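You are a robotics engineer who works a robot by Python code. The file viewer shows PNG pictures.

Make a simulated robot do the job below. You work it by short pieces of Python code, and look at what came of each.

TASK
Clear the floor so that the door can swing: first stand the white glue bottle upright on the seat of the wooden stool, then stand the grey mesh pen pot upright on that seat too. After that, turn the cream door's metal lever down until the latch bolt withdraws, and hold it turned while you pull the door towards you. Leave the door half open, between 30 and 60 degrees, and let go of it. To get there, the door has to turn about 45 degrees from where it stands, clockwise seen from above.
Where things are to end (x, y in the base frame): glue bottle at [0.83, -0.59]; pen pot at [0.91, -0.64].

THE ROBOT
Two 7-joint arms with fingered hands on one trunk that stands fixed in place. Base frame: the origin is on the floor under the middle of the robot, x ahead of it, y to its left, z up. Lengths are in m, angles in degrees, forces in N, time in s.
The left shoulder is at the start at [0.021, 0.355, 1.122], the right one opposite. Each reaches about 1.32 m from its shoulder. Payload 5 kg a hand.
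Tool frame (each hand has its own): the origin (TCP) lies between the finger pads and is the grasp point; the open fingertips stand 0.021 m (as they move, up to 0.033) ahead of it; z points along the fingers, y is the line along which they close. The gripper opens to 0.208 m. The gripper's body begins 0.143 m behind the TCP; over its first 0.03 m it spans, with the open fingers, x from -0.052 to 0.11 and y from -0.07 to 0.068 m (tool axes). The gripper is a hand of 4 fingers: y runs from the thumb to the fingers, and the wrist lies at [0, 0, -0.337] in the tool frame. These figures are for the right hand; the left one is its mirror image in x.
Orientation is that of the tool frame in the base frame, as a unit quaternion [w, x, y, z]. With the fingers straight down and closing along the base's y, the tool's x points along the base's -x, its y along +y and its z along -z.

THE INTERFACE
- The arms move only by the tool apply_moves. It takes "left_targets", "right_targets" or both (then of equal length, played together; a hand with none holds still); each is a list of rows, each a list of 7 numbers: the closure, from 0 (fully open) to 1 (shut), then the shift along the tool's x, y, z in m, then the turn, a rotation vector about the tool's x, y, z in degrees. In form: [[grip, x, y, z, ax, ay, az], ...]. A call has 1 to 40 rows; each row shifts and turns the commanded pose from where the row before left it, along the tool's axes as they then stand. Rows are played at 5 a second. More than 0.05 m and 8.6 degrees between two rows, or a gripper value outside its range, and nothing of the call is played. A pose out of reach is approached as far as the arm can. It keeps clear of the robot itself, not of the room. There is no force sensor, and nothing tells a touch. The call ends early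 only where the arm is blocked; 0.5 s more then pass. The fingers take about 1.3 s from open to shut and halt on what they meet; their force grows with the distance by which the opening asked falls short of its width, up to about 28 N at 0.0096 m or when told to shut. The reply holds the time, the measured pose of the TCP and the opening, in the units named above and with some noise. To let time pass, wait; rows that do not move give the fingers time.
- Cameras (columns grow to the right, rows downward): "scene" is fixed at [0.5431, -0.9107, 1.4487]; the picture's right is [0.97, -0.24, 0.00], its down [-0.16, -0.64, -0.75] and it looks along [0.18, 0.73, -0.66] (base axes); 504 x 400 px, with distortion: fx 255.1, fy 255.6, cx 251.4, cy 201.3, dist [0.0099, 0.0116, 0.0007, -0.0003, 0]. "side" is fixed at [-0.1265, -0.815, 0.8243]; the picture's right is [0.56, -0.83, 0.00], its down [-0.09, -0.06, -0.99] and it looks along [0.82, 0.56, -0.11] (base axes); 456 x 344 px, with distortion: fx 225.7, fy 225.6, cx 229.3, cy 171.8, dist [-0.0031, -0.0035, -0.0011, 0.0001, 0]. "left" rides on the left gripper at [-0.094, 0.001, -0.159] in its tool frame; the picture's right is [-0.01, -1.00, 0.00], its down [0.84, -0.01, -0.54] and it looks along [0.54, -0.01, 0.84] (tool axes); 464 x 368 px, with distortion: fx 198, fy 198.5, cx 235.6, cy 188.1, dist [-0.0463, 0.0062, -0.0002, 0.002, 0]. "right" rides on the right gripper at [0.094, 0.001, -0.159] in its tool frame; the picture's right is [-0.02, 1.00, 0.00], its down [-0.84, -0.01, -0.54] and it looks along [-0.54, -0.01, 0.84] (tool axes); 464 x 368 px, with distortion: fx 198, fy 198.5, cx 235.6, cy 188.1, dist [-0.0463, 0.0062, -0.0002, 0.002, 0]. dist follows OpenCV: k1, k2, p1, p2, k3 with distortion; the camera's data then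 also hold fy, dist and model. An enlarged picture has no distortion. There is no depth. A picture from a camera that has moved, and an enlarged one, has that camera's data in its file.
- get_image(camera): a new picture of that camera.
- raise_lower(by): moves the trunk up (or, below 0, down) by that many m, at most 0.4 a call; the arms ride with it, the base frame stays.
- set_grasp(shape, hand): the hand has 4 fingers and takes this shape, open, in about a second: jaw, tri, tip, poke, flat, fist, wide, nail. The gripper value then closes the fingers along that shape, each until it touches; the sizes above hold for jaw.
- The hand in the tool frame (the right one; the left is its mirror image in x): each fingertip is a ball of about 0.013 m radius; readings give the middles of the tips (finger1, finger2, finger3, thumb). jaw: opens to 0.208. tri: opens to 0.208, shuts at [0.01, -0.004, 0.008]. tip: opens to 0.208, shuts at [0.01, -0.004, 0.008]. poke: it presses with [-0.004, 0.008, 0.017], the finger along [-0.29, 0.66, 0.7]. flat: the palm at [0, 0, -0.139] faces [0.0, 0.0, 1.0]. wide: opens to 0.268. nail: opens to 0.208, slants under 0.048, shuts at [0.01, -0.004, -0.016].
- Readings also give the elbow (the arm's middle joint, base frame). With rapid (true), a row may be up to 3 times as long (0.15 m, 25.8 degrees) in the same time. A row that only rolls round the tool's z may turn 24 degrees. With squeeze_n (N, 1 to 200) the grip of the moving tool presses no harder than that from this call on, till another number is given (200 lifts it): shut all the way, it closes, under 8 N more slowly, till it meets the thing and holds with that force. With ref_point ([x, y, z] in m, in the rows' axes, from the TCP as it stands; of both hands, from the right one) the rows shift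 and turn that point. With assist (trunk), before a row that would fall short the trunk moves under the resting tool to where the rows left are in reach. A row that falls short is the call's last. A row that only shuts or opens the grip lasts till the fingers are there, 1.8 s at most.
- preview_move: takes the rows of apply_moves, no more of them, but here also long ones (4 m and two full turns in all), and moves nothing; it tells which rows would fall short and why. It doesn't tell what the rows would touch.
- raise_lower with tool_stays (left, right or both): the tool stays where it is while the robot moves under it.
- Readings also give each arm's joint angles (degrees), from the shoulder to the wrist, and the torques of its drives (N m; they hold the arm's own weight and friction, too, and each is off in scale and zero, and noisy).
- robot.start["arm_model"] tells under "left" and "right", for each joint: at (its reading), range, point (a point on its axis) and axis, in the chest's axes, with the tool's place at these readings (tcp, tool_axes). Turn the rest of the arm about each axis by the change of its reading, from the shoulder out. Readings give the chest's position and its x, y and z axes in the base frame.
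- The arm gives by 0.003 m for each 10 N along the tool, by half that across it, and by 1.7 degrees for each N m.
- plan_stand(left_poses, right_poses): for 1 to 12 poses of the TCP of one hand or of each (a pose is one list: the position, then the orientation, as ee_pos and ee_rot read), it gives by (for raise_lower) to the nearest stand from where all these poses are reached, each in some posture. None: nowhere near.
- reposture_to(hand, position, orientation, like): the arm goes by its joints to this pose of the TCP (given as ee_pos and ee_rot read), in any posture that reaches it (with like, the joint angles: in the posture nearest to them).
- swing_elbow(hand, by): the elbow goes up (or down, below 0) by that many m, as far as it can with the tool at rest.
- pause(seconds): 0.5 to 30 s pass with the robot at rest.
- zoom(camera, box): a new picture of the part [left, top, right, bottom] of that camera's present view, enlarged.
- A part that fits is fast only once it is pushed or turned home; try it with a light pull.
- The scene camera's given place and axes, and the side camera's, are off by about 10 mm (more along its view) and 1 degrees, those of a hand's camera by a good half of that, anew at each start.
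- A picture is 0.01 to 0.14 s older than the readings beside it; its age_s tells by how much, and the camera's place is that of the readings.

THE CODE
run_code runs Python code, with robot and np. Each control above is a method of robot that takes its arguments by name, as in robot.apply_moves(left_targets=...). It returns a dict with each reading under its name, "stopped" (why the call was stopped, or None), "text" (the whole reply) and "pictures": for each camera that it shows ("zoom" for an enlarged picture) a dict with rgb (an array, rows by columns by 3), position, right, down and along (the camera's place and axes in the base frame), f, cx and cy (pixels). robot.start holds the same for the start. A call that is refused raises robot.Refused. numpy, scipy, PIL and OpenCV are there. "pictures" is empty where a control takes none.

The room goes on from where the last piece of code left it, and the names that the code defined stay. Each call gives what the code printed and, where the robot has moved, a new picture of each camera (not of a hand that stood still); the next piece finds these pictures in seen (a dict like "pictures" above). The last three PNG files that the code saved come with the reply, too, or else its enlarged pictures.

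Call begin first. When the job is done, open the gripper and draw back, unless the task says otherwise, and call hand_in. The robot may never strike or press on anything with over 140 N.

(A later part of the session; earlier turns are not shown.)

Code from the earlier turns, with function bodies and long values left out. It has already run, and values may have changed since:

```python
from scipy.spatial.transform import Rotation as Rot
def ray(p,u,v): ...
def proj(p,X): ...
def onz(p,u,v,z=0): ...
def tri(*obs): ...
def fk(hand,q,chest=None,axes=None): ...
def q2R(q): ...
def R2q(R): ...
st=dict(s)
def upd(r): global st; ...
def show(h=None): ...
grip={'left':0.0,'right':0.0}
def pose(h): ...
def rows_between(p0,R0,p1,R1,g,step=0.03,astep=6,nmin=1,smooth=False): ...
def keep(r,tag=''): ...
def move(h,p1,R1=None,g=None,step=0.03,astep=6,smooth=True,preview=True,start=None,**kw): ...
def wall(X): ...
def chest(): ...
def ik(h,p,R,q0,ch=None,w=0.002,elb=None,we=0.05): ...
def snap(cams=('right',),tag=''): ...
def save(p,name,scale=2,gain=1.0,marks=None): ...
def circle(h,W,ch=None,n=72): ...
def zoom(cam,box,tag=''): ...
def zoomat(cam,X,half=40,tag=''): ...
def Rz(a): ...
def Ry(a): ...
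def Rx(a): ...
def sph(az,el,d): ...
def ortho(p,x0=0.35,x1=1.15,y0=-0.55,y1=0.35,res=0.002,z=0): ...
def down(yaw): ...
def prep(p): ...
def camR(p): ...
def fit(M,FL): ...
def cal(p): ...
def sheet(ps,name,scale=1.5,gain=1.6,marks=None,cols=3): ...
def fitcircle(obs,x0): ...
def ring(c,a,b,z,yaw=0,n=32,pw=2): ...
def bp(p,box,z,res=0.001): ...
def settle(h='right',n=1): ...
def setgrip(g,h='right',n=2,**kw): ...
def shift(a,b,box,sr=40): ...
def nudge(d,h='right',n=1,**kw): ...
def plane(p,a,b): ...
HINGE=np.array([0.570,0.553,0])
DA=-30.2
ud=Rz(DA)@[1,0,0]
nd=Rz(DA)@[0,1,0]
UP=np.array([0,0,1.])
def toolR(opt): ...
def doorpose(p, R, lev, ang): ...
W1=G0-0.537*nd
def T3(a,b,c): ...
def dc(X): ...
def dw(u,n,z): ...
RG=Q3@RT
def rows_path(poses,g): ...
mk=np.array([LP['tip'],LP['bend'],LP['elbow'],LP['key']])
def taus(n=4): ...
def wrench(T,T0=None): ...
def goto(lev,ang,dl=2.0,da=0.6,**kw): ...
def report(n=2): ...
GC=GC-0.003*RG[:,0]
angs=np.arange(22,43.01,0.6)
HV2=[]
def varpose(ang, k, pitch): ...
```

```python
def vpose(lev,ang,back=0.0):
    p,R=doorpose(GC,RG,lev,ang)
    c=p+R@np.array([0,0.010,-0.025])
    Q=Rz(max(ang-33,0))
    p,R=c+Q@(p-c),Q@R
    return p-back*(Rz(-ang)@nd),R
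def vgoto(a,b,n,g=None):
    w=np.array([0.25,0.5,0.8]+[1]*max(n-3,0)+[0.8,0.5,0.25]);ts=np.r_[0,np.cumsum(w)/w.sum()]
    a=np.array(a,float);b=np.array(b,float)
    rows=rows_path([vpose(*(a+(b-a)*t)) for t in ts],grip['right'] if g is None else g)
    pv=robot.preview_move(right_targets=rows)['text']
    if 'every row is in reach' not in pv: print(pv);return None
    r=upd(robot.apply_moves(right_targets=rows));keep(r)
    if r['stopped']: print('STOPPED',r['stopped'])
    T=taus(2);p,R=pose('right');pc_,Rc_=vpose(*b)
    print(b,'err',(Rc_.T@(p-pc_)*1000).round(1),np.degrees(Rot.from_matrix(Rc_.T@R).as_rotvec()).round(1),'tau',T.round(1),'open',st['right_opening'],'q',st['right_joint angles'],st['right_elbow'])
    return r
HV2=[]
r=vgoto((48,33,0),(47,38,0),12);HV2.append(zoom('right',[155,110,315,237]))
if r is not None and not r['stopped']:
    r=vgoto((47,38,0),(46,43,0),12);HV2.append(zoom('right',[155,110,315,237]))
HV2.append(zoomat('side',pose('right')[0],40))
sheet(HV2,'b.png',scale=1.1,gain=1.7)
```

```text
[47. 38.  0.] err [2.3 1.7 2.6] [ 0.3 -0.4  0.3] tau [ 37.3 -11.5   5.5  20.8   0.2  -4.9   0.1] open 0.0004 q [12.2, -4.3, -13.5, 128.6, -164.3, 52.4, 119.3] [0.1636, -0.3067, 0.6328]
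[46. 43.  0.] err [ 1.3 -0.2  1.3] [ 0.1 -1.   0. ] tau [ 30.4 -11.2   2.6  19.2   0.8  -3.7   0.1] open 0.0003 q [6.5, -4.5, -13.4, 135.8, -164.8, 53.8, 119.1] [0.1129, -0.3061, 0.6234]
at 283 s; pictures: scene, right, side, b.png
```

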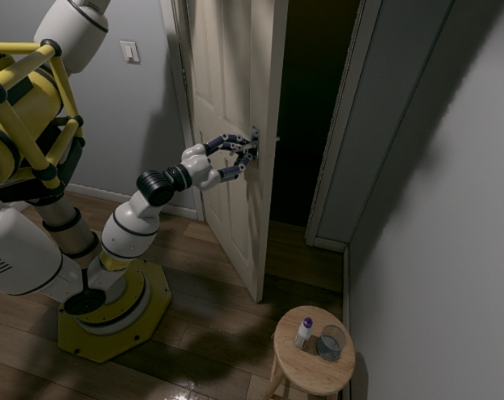

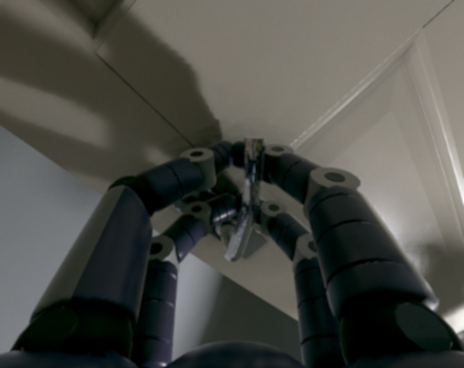

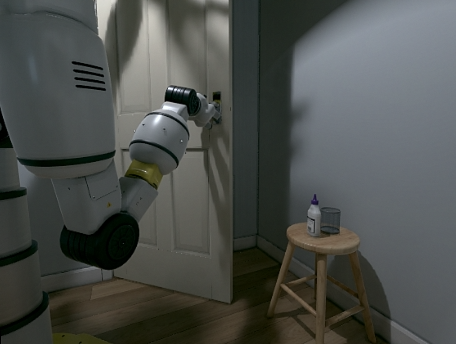

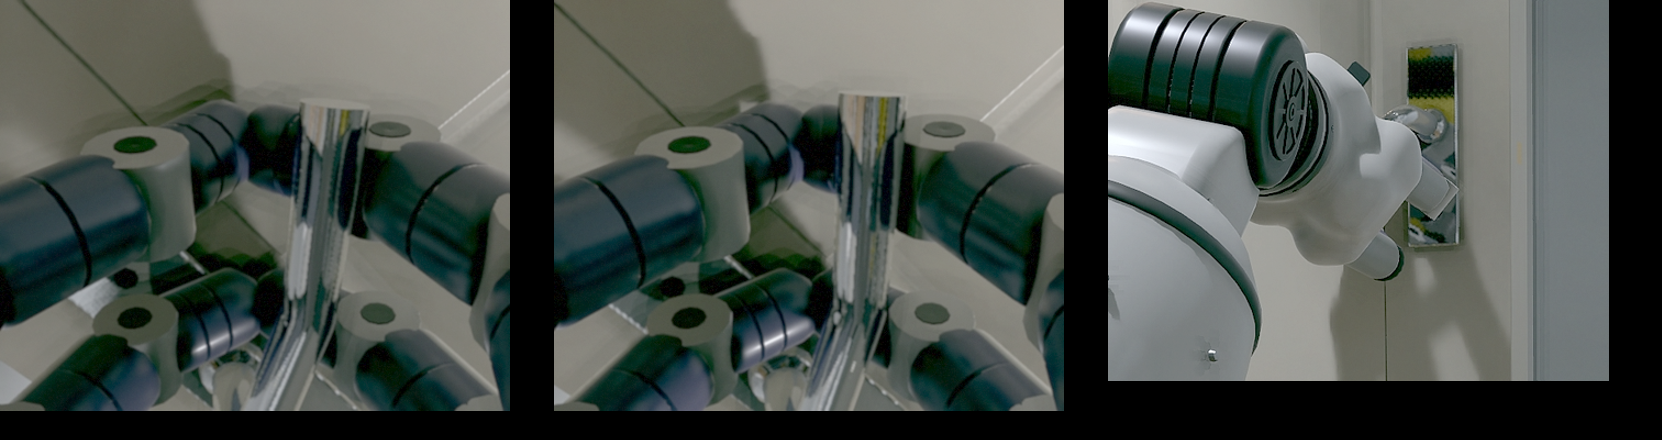

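```python
def doorangle(X): 
    d=X-HINGE;return DA-np.degrees(np.arctan2(d[1],d[0])),np.hypot(d[0],d[1])
sc=snap(('scene','side'))
print(doorangle(onz(cal(sc['scene']),256,303,0.008)),doorangle(onz(cal(sc['side']),229,302,0.008)))
HV2=[]
r=vgoto((46,43,0),(12,43,0),14);HV2.append(zoom('right',[155,110,315,237]))
if r is not None and not r['stopped']:
    r=vgoto((12,43,0),(1,43,0.002),6);HV2.append(zoom('right',[155,110,315,237]))
HV2.append(zoomat('scene',pose('right')[0],35))
sheet(HV2,'b.png',scale=1.1,gain=1.7)
```

```text
(np.float64(44.407471081391904), np.float64(0.7778739130718819)) (np.float64(43.8469608943347), np.float64(0.7702952568126772))
[12. 43.  0.] err [ 1.4 -0.5  2.4] [-0.1 -0.3  0. ] tau [ 30.9 -21.1  -3.6  17.9   1.8  -4.5   0.2] open 0.0003 q [7.1, -18.1, -9.6, 137.4, -164.2, 62.5, 140.6] [0.114, -0.1925, 0.6471]
[ 1.    43.     0.002] err [ 1.3 -9.9  1. ] [-0.5 -0.1 -8.1] tau [ 31.7 -22.   -4.3  17.8   2.   -4.6   0.1] open 0.0003 q [6.8, -19.5, -9.0, 137.5, -163.8, 62.8, 141.8] [0.1137, -0.1815, 0.6487]
at 291 s; pictures: scene, right, side, b.png
```

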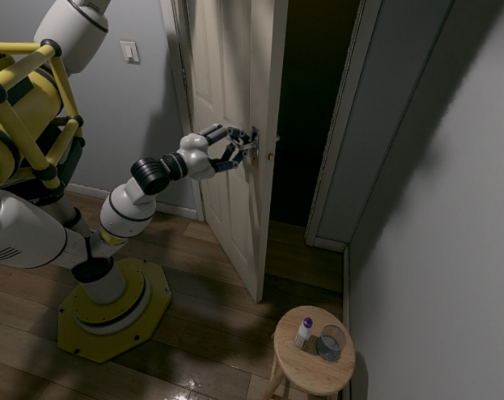

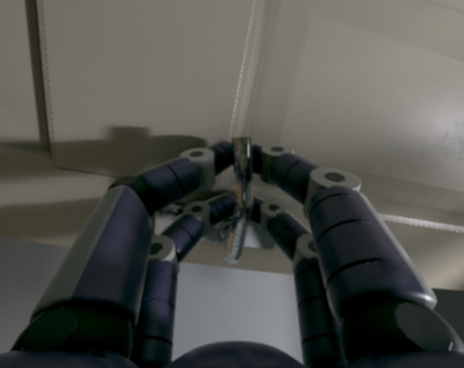

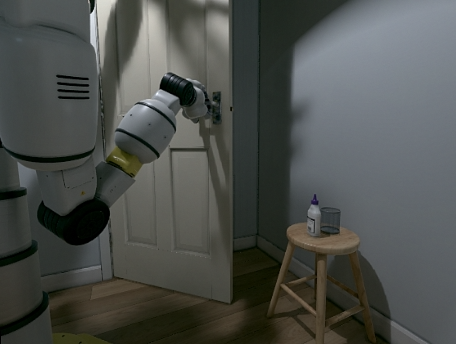

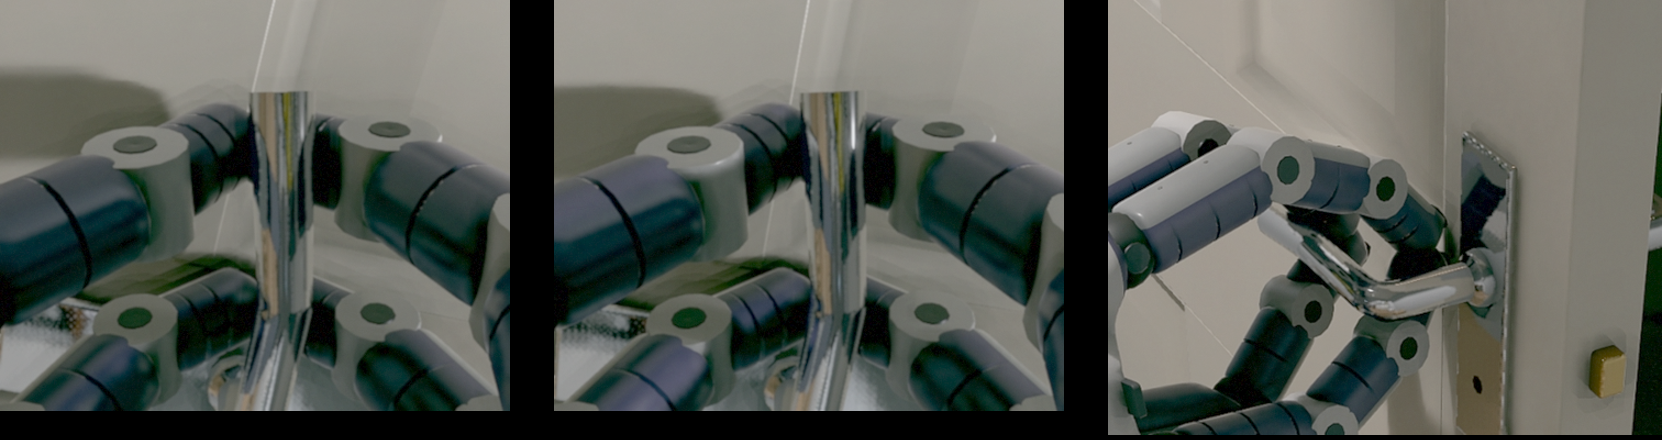

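```python
print(r['text'][:700])
p,R=settle(n=2)
u45=Rz(-44.5)@ud;n45=Rz(-44.5)@nd
def indoor(X): return np.array([(X-HINGE)@u45,(X-HINGE)@n45,X[2]])
print('tcp',p,indoor(p),[indoor(p+R@np.array(t)) for t in st['right_fingertips']])
for back,yaw in[(0.015,0),(0.02,3),(0.025,5),(0.03,6)]:
    P=[(p-n45*back*t,Rz(yaw*t)@R) for t in np.linspace(0,1,9)]
    pe,Re=P[-1]
    P+=[(pe+u45*0.22*t,Rz(10*t)@Re) for t in np.linspace(0,1,12)[1:]]
    print(back,yaw,robot.preview_move(right_targets=rows_path(P,0.4))['text'].split('\n')[0])
```

```text
time: 290.0
left_ee_pos: [0.3853, -0.1487, 1.8309]
left_ee_rot: [0.316, 0.521, 0.595, -0.524]
left_opening: 0.2079
left_shape: jaw
left_fingertips: [[-0.0294, 0.1169, 0.0081], [0.029, 0.1171, 0.0082], [0.029, -0.117, 0.0086], [-0.0285, -0.1171, 0.0081]]
left_joint angles: [132.2, 2.4, -35.3, 50.7, -55.2, 80.7, -80.1]
left_joint torques: [55.07, 10.26, 13.94, -4.82, 0.95, -4.9, 0.01]
left_elbow: [0.3798, 0.3565, 1.4875]
right_ee_pos: [0.7146, -0.0864, 1.0112]
right_ee_rot: [0.434, 0.304, 0.635, 0.562]
right_opening: 0.0003
right_shape: jaw
right_fingertips: [[0.0292, 0.0053, 0.0052], [-0.028, 0.0101, 0.0078], [-0.0284, -0.0084, 0.0061], [0.0296, -0.0103, 0.0058]]
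right_joint angles: [6.8, -19
tcp [ 0.7146 -0.0864  1.0112] [ 0.6549 -0.0292  1.0112] [array([ 0.6248, -0.03  ,  1.0103]), array([ 0.6781, -0.0167,  1.027 ]), array([ 0.6826, -0.0174,  1.009 ]), array([ 0.6275, -0.0287,  0.995 ])]
0.015 0 every row is in reach
0.02 3 every row is in reach
0.025 5 every row is in reach
0.03 6 every row is in reach
at 292 s; pictures: scene, side
```

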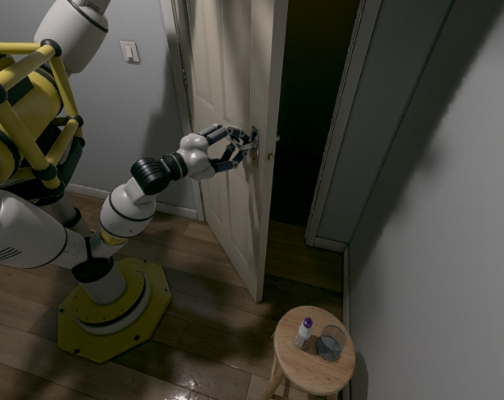

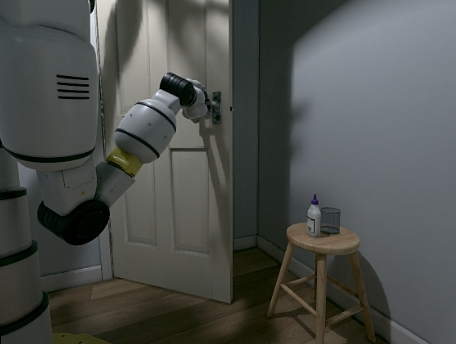

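```python
print(r['stopped'],'|',r['text'][1100:])
ts=[0,0.02,0.06,0.12,0.2,0.3,0.42,0.56,0.7,0.84,0.94,1.0,1.0,1.0]
gs=[0.98,0.96,0.93,0.90,0.86,0.81,0.75,0.68,0.60,0.52,0.45,0.45,0.45]
P=[(p-n45*0.025*t,Rz(5*t)@R) for t in ts]
rows=rows_path(P,0)
for row,g in zip(rows,gs): row[0]=g
print(robot.preview_move(right_targets=rows)['text'].split('\n')[0])
r=upd(robot.apply_moves(right_targets=rows));grip['right']=0.45;print(r['stopped'])
p,R=settle(n=2);show('right')
print('tcp',indoor(p),[indoor(p+R@np.array(t)) for t in st['right_fingertips']])
sheet([zoom('right',[135,90,335,249]),zoomat('scene',p,40)],'b.png',scale=1.2,gain=1.6)
```

```text
None | 
every row is in reach
None
right pos [0.6928, -0.0914, 1.0106] z [0.85  0.527 0.003] y [-0.114  0.177  0.978] open 0.1137 
   q [7.6, -12.6, -7.6, 139.6, -155.5, 65.3, 144.9] elbow [0.121, -0.2403, 0.6331] 
   tau [31.69, -16.43, -0.08, 18.06, 1.74, -4.65, 0.24]
chest [0.0016, 0.0003, 1.1222] t 295.8 stopped None
tcp [ 0.654  -0.0516  1.0106] [array([ 0.6109, -0.0553,  1.0729]), array([ 0.6645, -0.039 ,  1.0854]), array([ 0.6919, -0.0303,  0.9487]), array([ 0.6372, -0.0472,  0.9365])]
at 296 s; pictures: scene, right, side, b.png
```

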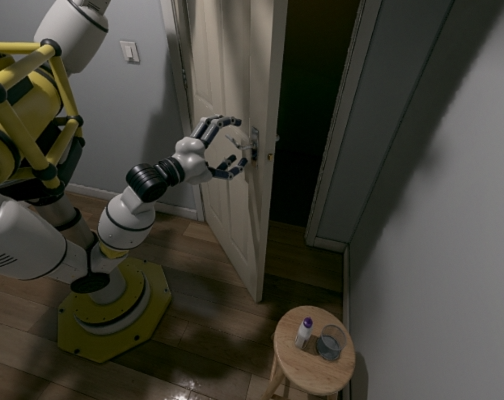

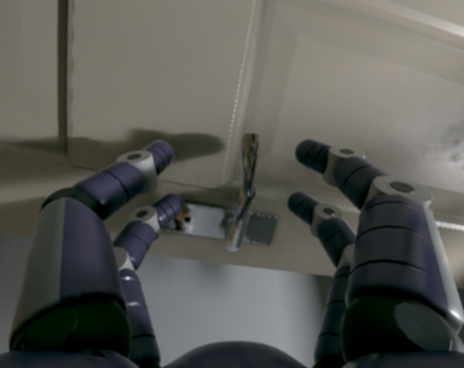

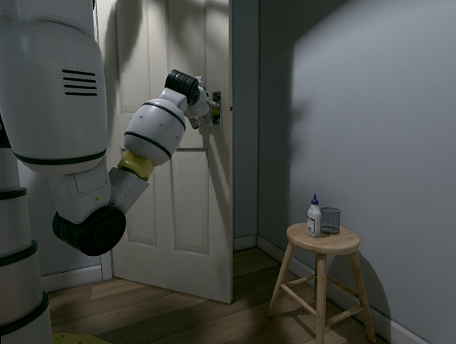

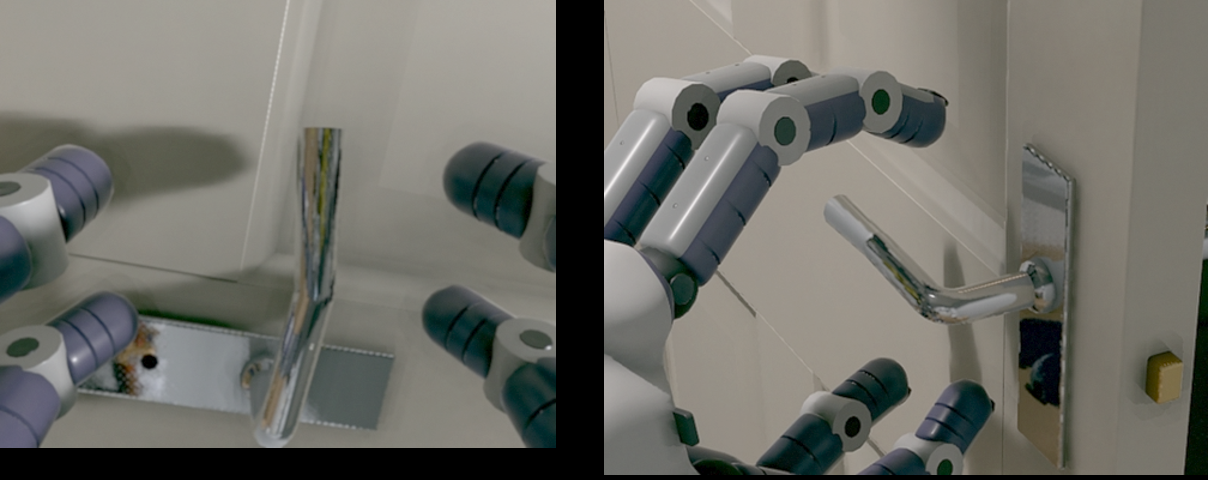

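```python
way=[(0.0,0.0,0),(0.02,0.012,2),(0.08,0.028,6),(0.22,0.05,12),(0.32,0.08,15)]
P=[]
for a,b in zip(way[:-1],way[1:]):
    n=int(np.ceil((b[0]-a[0])/0.012))+1
    for t in np.linspace(0,1,n+1)[(1 if P else 0):]:
        u,bk,yw=np.array(a)+(np.array(b)-np.array(a))*t
        P.append((p+u45*u-n45*bk,Rz(yw)@R))
rows=rows_path(P,0.45);print(len(rows))
pv=robot.preview_move(right_targets=rows)['text'];print(pv)
if 'every row is in reach' in pv:
    r=upd(robot.apply_moves(right_targets=rows));print(r['stopped']);settle();show()
```

```text
32
every row is in reach
right fingertips at the last pose, as now bent (base frame): [[0.673, -0.385, 1.074], [0.714, -0.424, 1.086], [0.736, -0.444, 0.95], [0.694, -0.404, 0.938]]
None
left pos [0.3854, -0.1487, 1.8309] z [-0.17  -0.953 -0.251] y [ 0.951 -0.092 -0.294] open 0.2079 
   q [132.1, 2.4, -35.3, 51.0, -55.2, 80.6, -80.0] elbow [0.3791, 0.355, 1.4879] 
   tau [54.92, 7.49, 14.74, -2.13, 0.6, -4.41, -0.05]
right pos [0.6984, -0.421, 1.0122] z [0.686 0.727 0.004] y [-0.159  0.145  0.977] open 0.1136 
   q [15.0, 17.6, 29.7, 120.1, -93.3, 78.0, 130.5] elbow [0.1773, -0.5272, 0.6686] 
   tau [37.13, 21.15, 10.18, 17.11, 2.93, -4.39, 0.21]
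chest [0.0016, 0.0003, 1.1225] t 303.1 stopped None
at 303 s; pictures: scene, right, side
```

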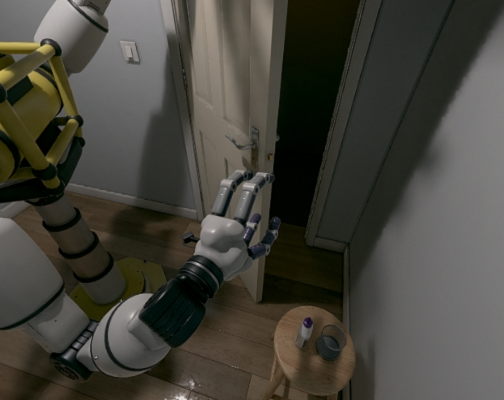

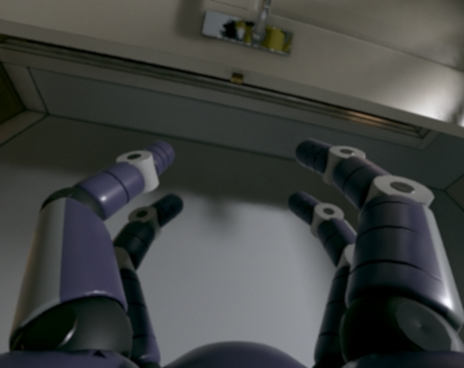

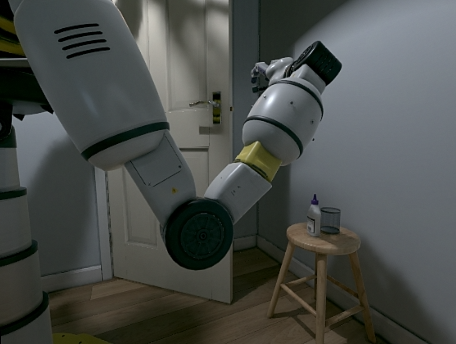

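```python
F0=zoom('side',[205,280,255,318])
setgrip(0.0,n=2);upd(robot.pause(seconds=6))
F1=zoom('side',[205,280,255,318]);F2=zoom('side',[285,180,365,240]);F3=zoom('scene',[270,295,360,366]);F4=zoom('scene',[105,30,155,70]);F5=zoom('scene',[230,275,290,323])
print('door drift px',shift(F0,F1,(150,120,300,240),sr=20),'switch',shift(W1,F4,(140,100,350,330),sr=15))
mk=np.vstack([ring([0.83,-0.59],0.001,0.001,0.621,n=4),ring([0.91,-0.64],0.041,0.041,0.546),ring([0.868,-0.612],0.144,0.144,0.447,n=60),[HINGE+Rz(-45)@ud*u+UP*0.008 for u in np.arange(0.5,0.771,0.01)]])
sheet([F1,F2,F3,F4,F5],'b.png',scale=1.2,gain=1.5,marks=mk);show('right')
```

```text
Traceback (most recent call last):
  File "code66", line 5, in <module>
    print('door drift px',shift(F0,F1,(150,120,300,240),sr=20),'switch',shift(W1,F4,(140,100,350,330),sr=15))
                                                                        ~~~~~^^^^^^^^^^^^^^^^^^^^^^^^^^^^^^^
  File "code32", line 4, in shift
    l,t,r_,bt=box;A=g(a)[t:bt,l:r_];B=g(b);l0,t0=max(l-sr,0),max(t-sr,0);B=B[t0:bt+sr,l0:r_+sr]
                    ~^^^
  File "code32", line 3, in <lambda>
    g=lambda p:p['rgb'].astype(np.float32).mean(2)
               ~^^^^^^^
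IndexError: only integers, slices (`:`), ellipsis (`...`), numpy.newaxis (`None`) and integer or boolean arrays are valid indices
at 310 s; pictures: scene, right, side, 566_zoom.png, 567_zoom.png, 568_zoom.png
```

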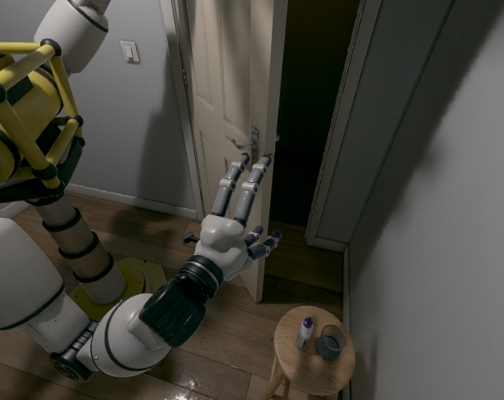

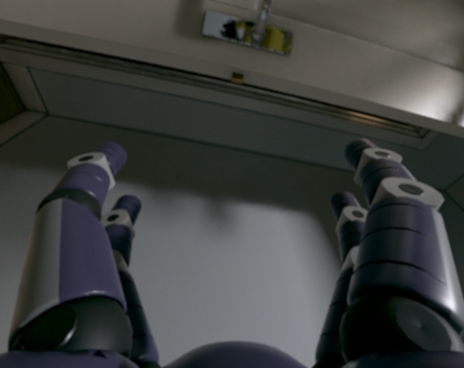

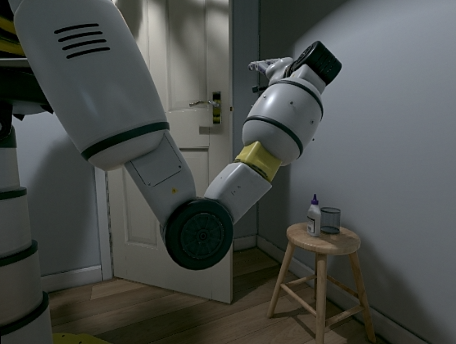

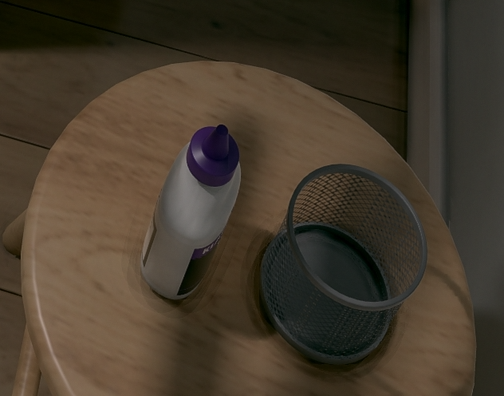

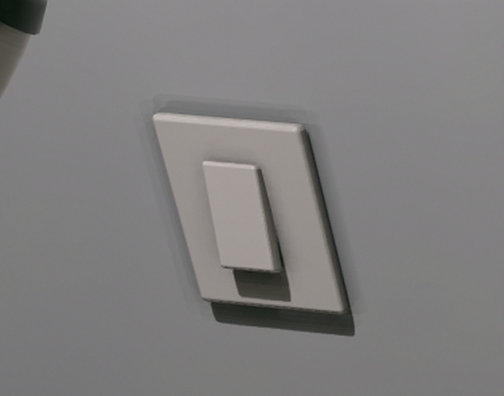

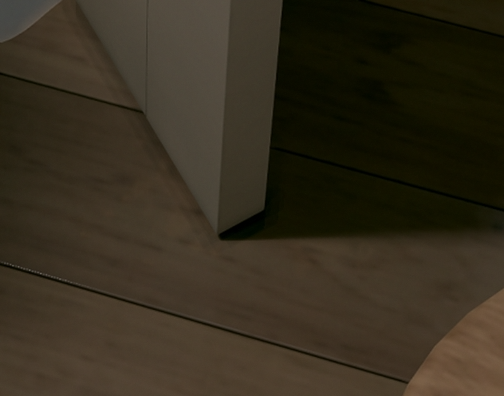

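```python
print('door drift px',shift(F0,F1,(150,120,300,240),sr=20))
print('door angle',doorangle(onz(cal(F5),219,234,0.008)))
mk=np.vstack([ring([0.83,-0.59],0.001,0.001,0.621,n=4),ring([0.91,-0.64],0.041,0.041,0.546),ring([0.868,-0.612],0.144,0.144,0.447,n=60),[HINGE+Rz(-45)@ud*u+UP*0.008 for u in np.arange(0.5,0.771,0.01)]])
sheet([F1,F2,F3],'b.png',scale=1.2,gain=1.5,marks=mk);show('right')
```

```text
door drift px (0.0, -0.0, 1.0)
door angle (np.float64(44.479163558485794), np.float64(0.7798813373211999))
right pos [0.6983, -0.421, 1.0121] z [0.689 0.725 0.002] y [-0.156  0.145  0.977] open 0.2066 
   q [15.0, 17.6, 29.7, 120.1, -93.3, 78.0, 130.5] elbow [0.1773, -0.5272, 0.6686] 
   tau [37.09, 21.36, 9.74, 15.71, 2.86, -4.34, 0.15]
chest [0.0016, 0.0003, 1.1225] t 310.4 stopped None
at 310 s; pictures: b.png
```

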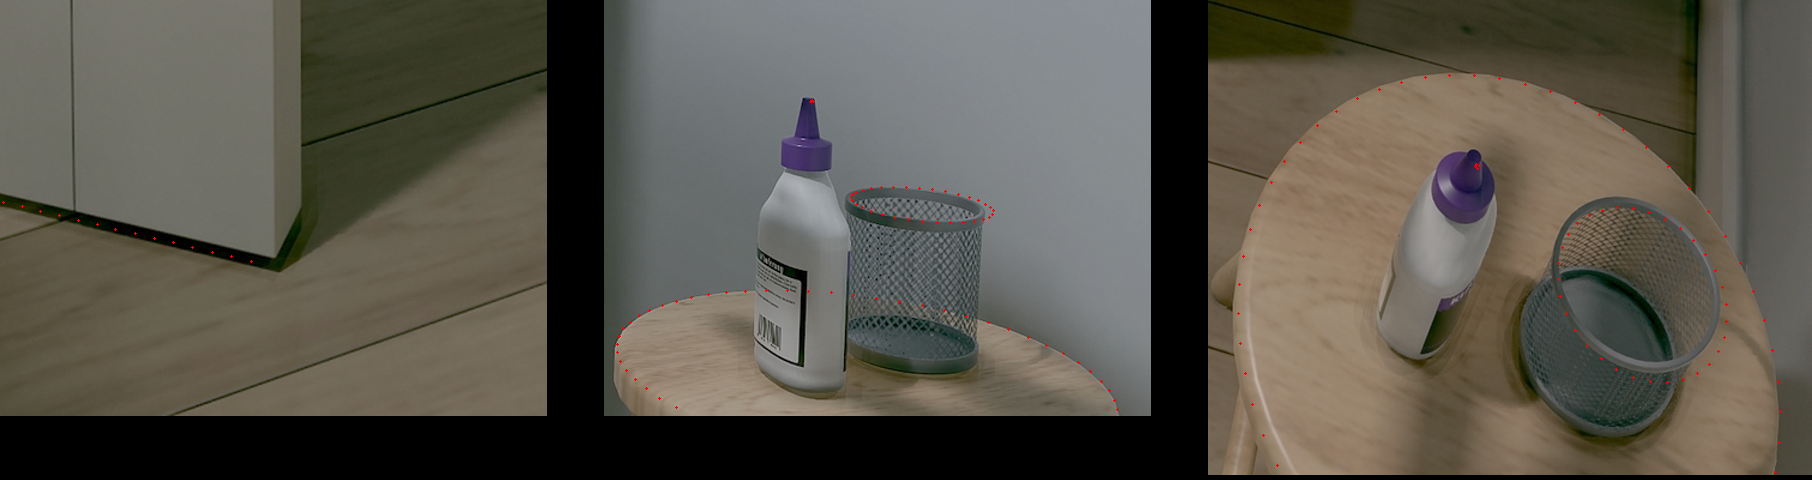

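Request:
hand_in()

```text
Handed in.
```

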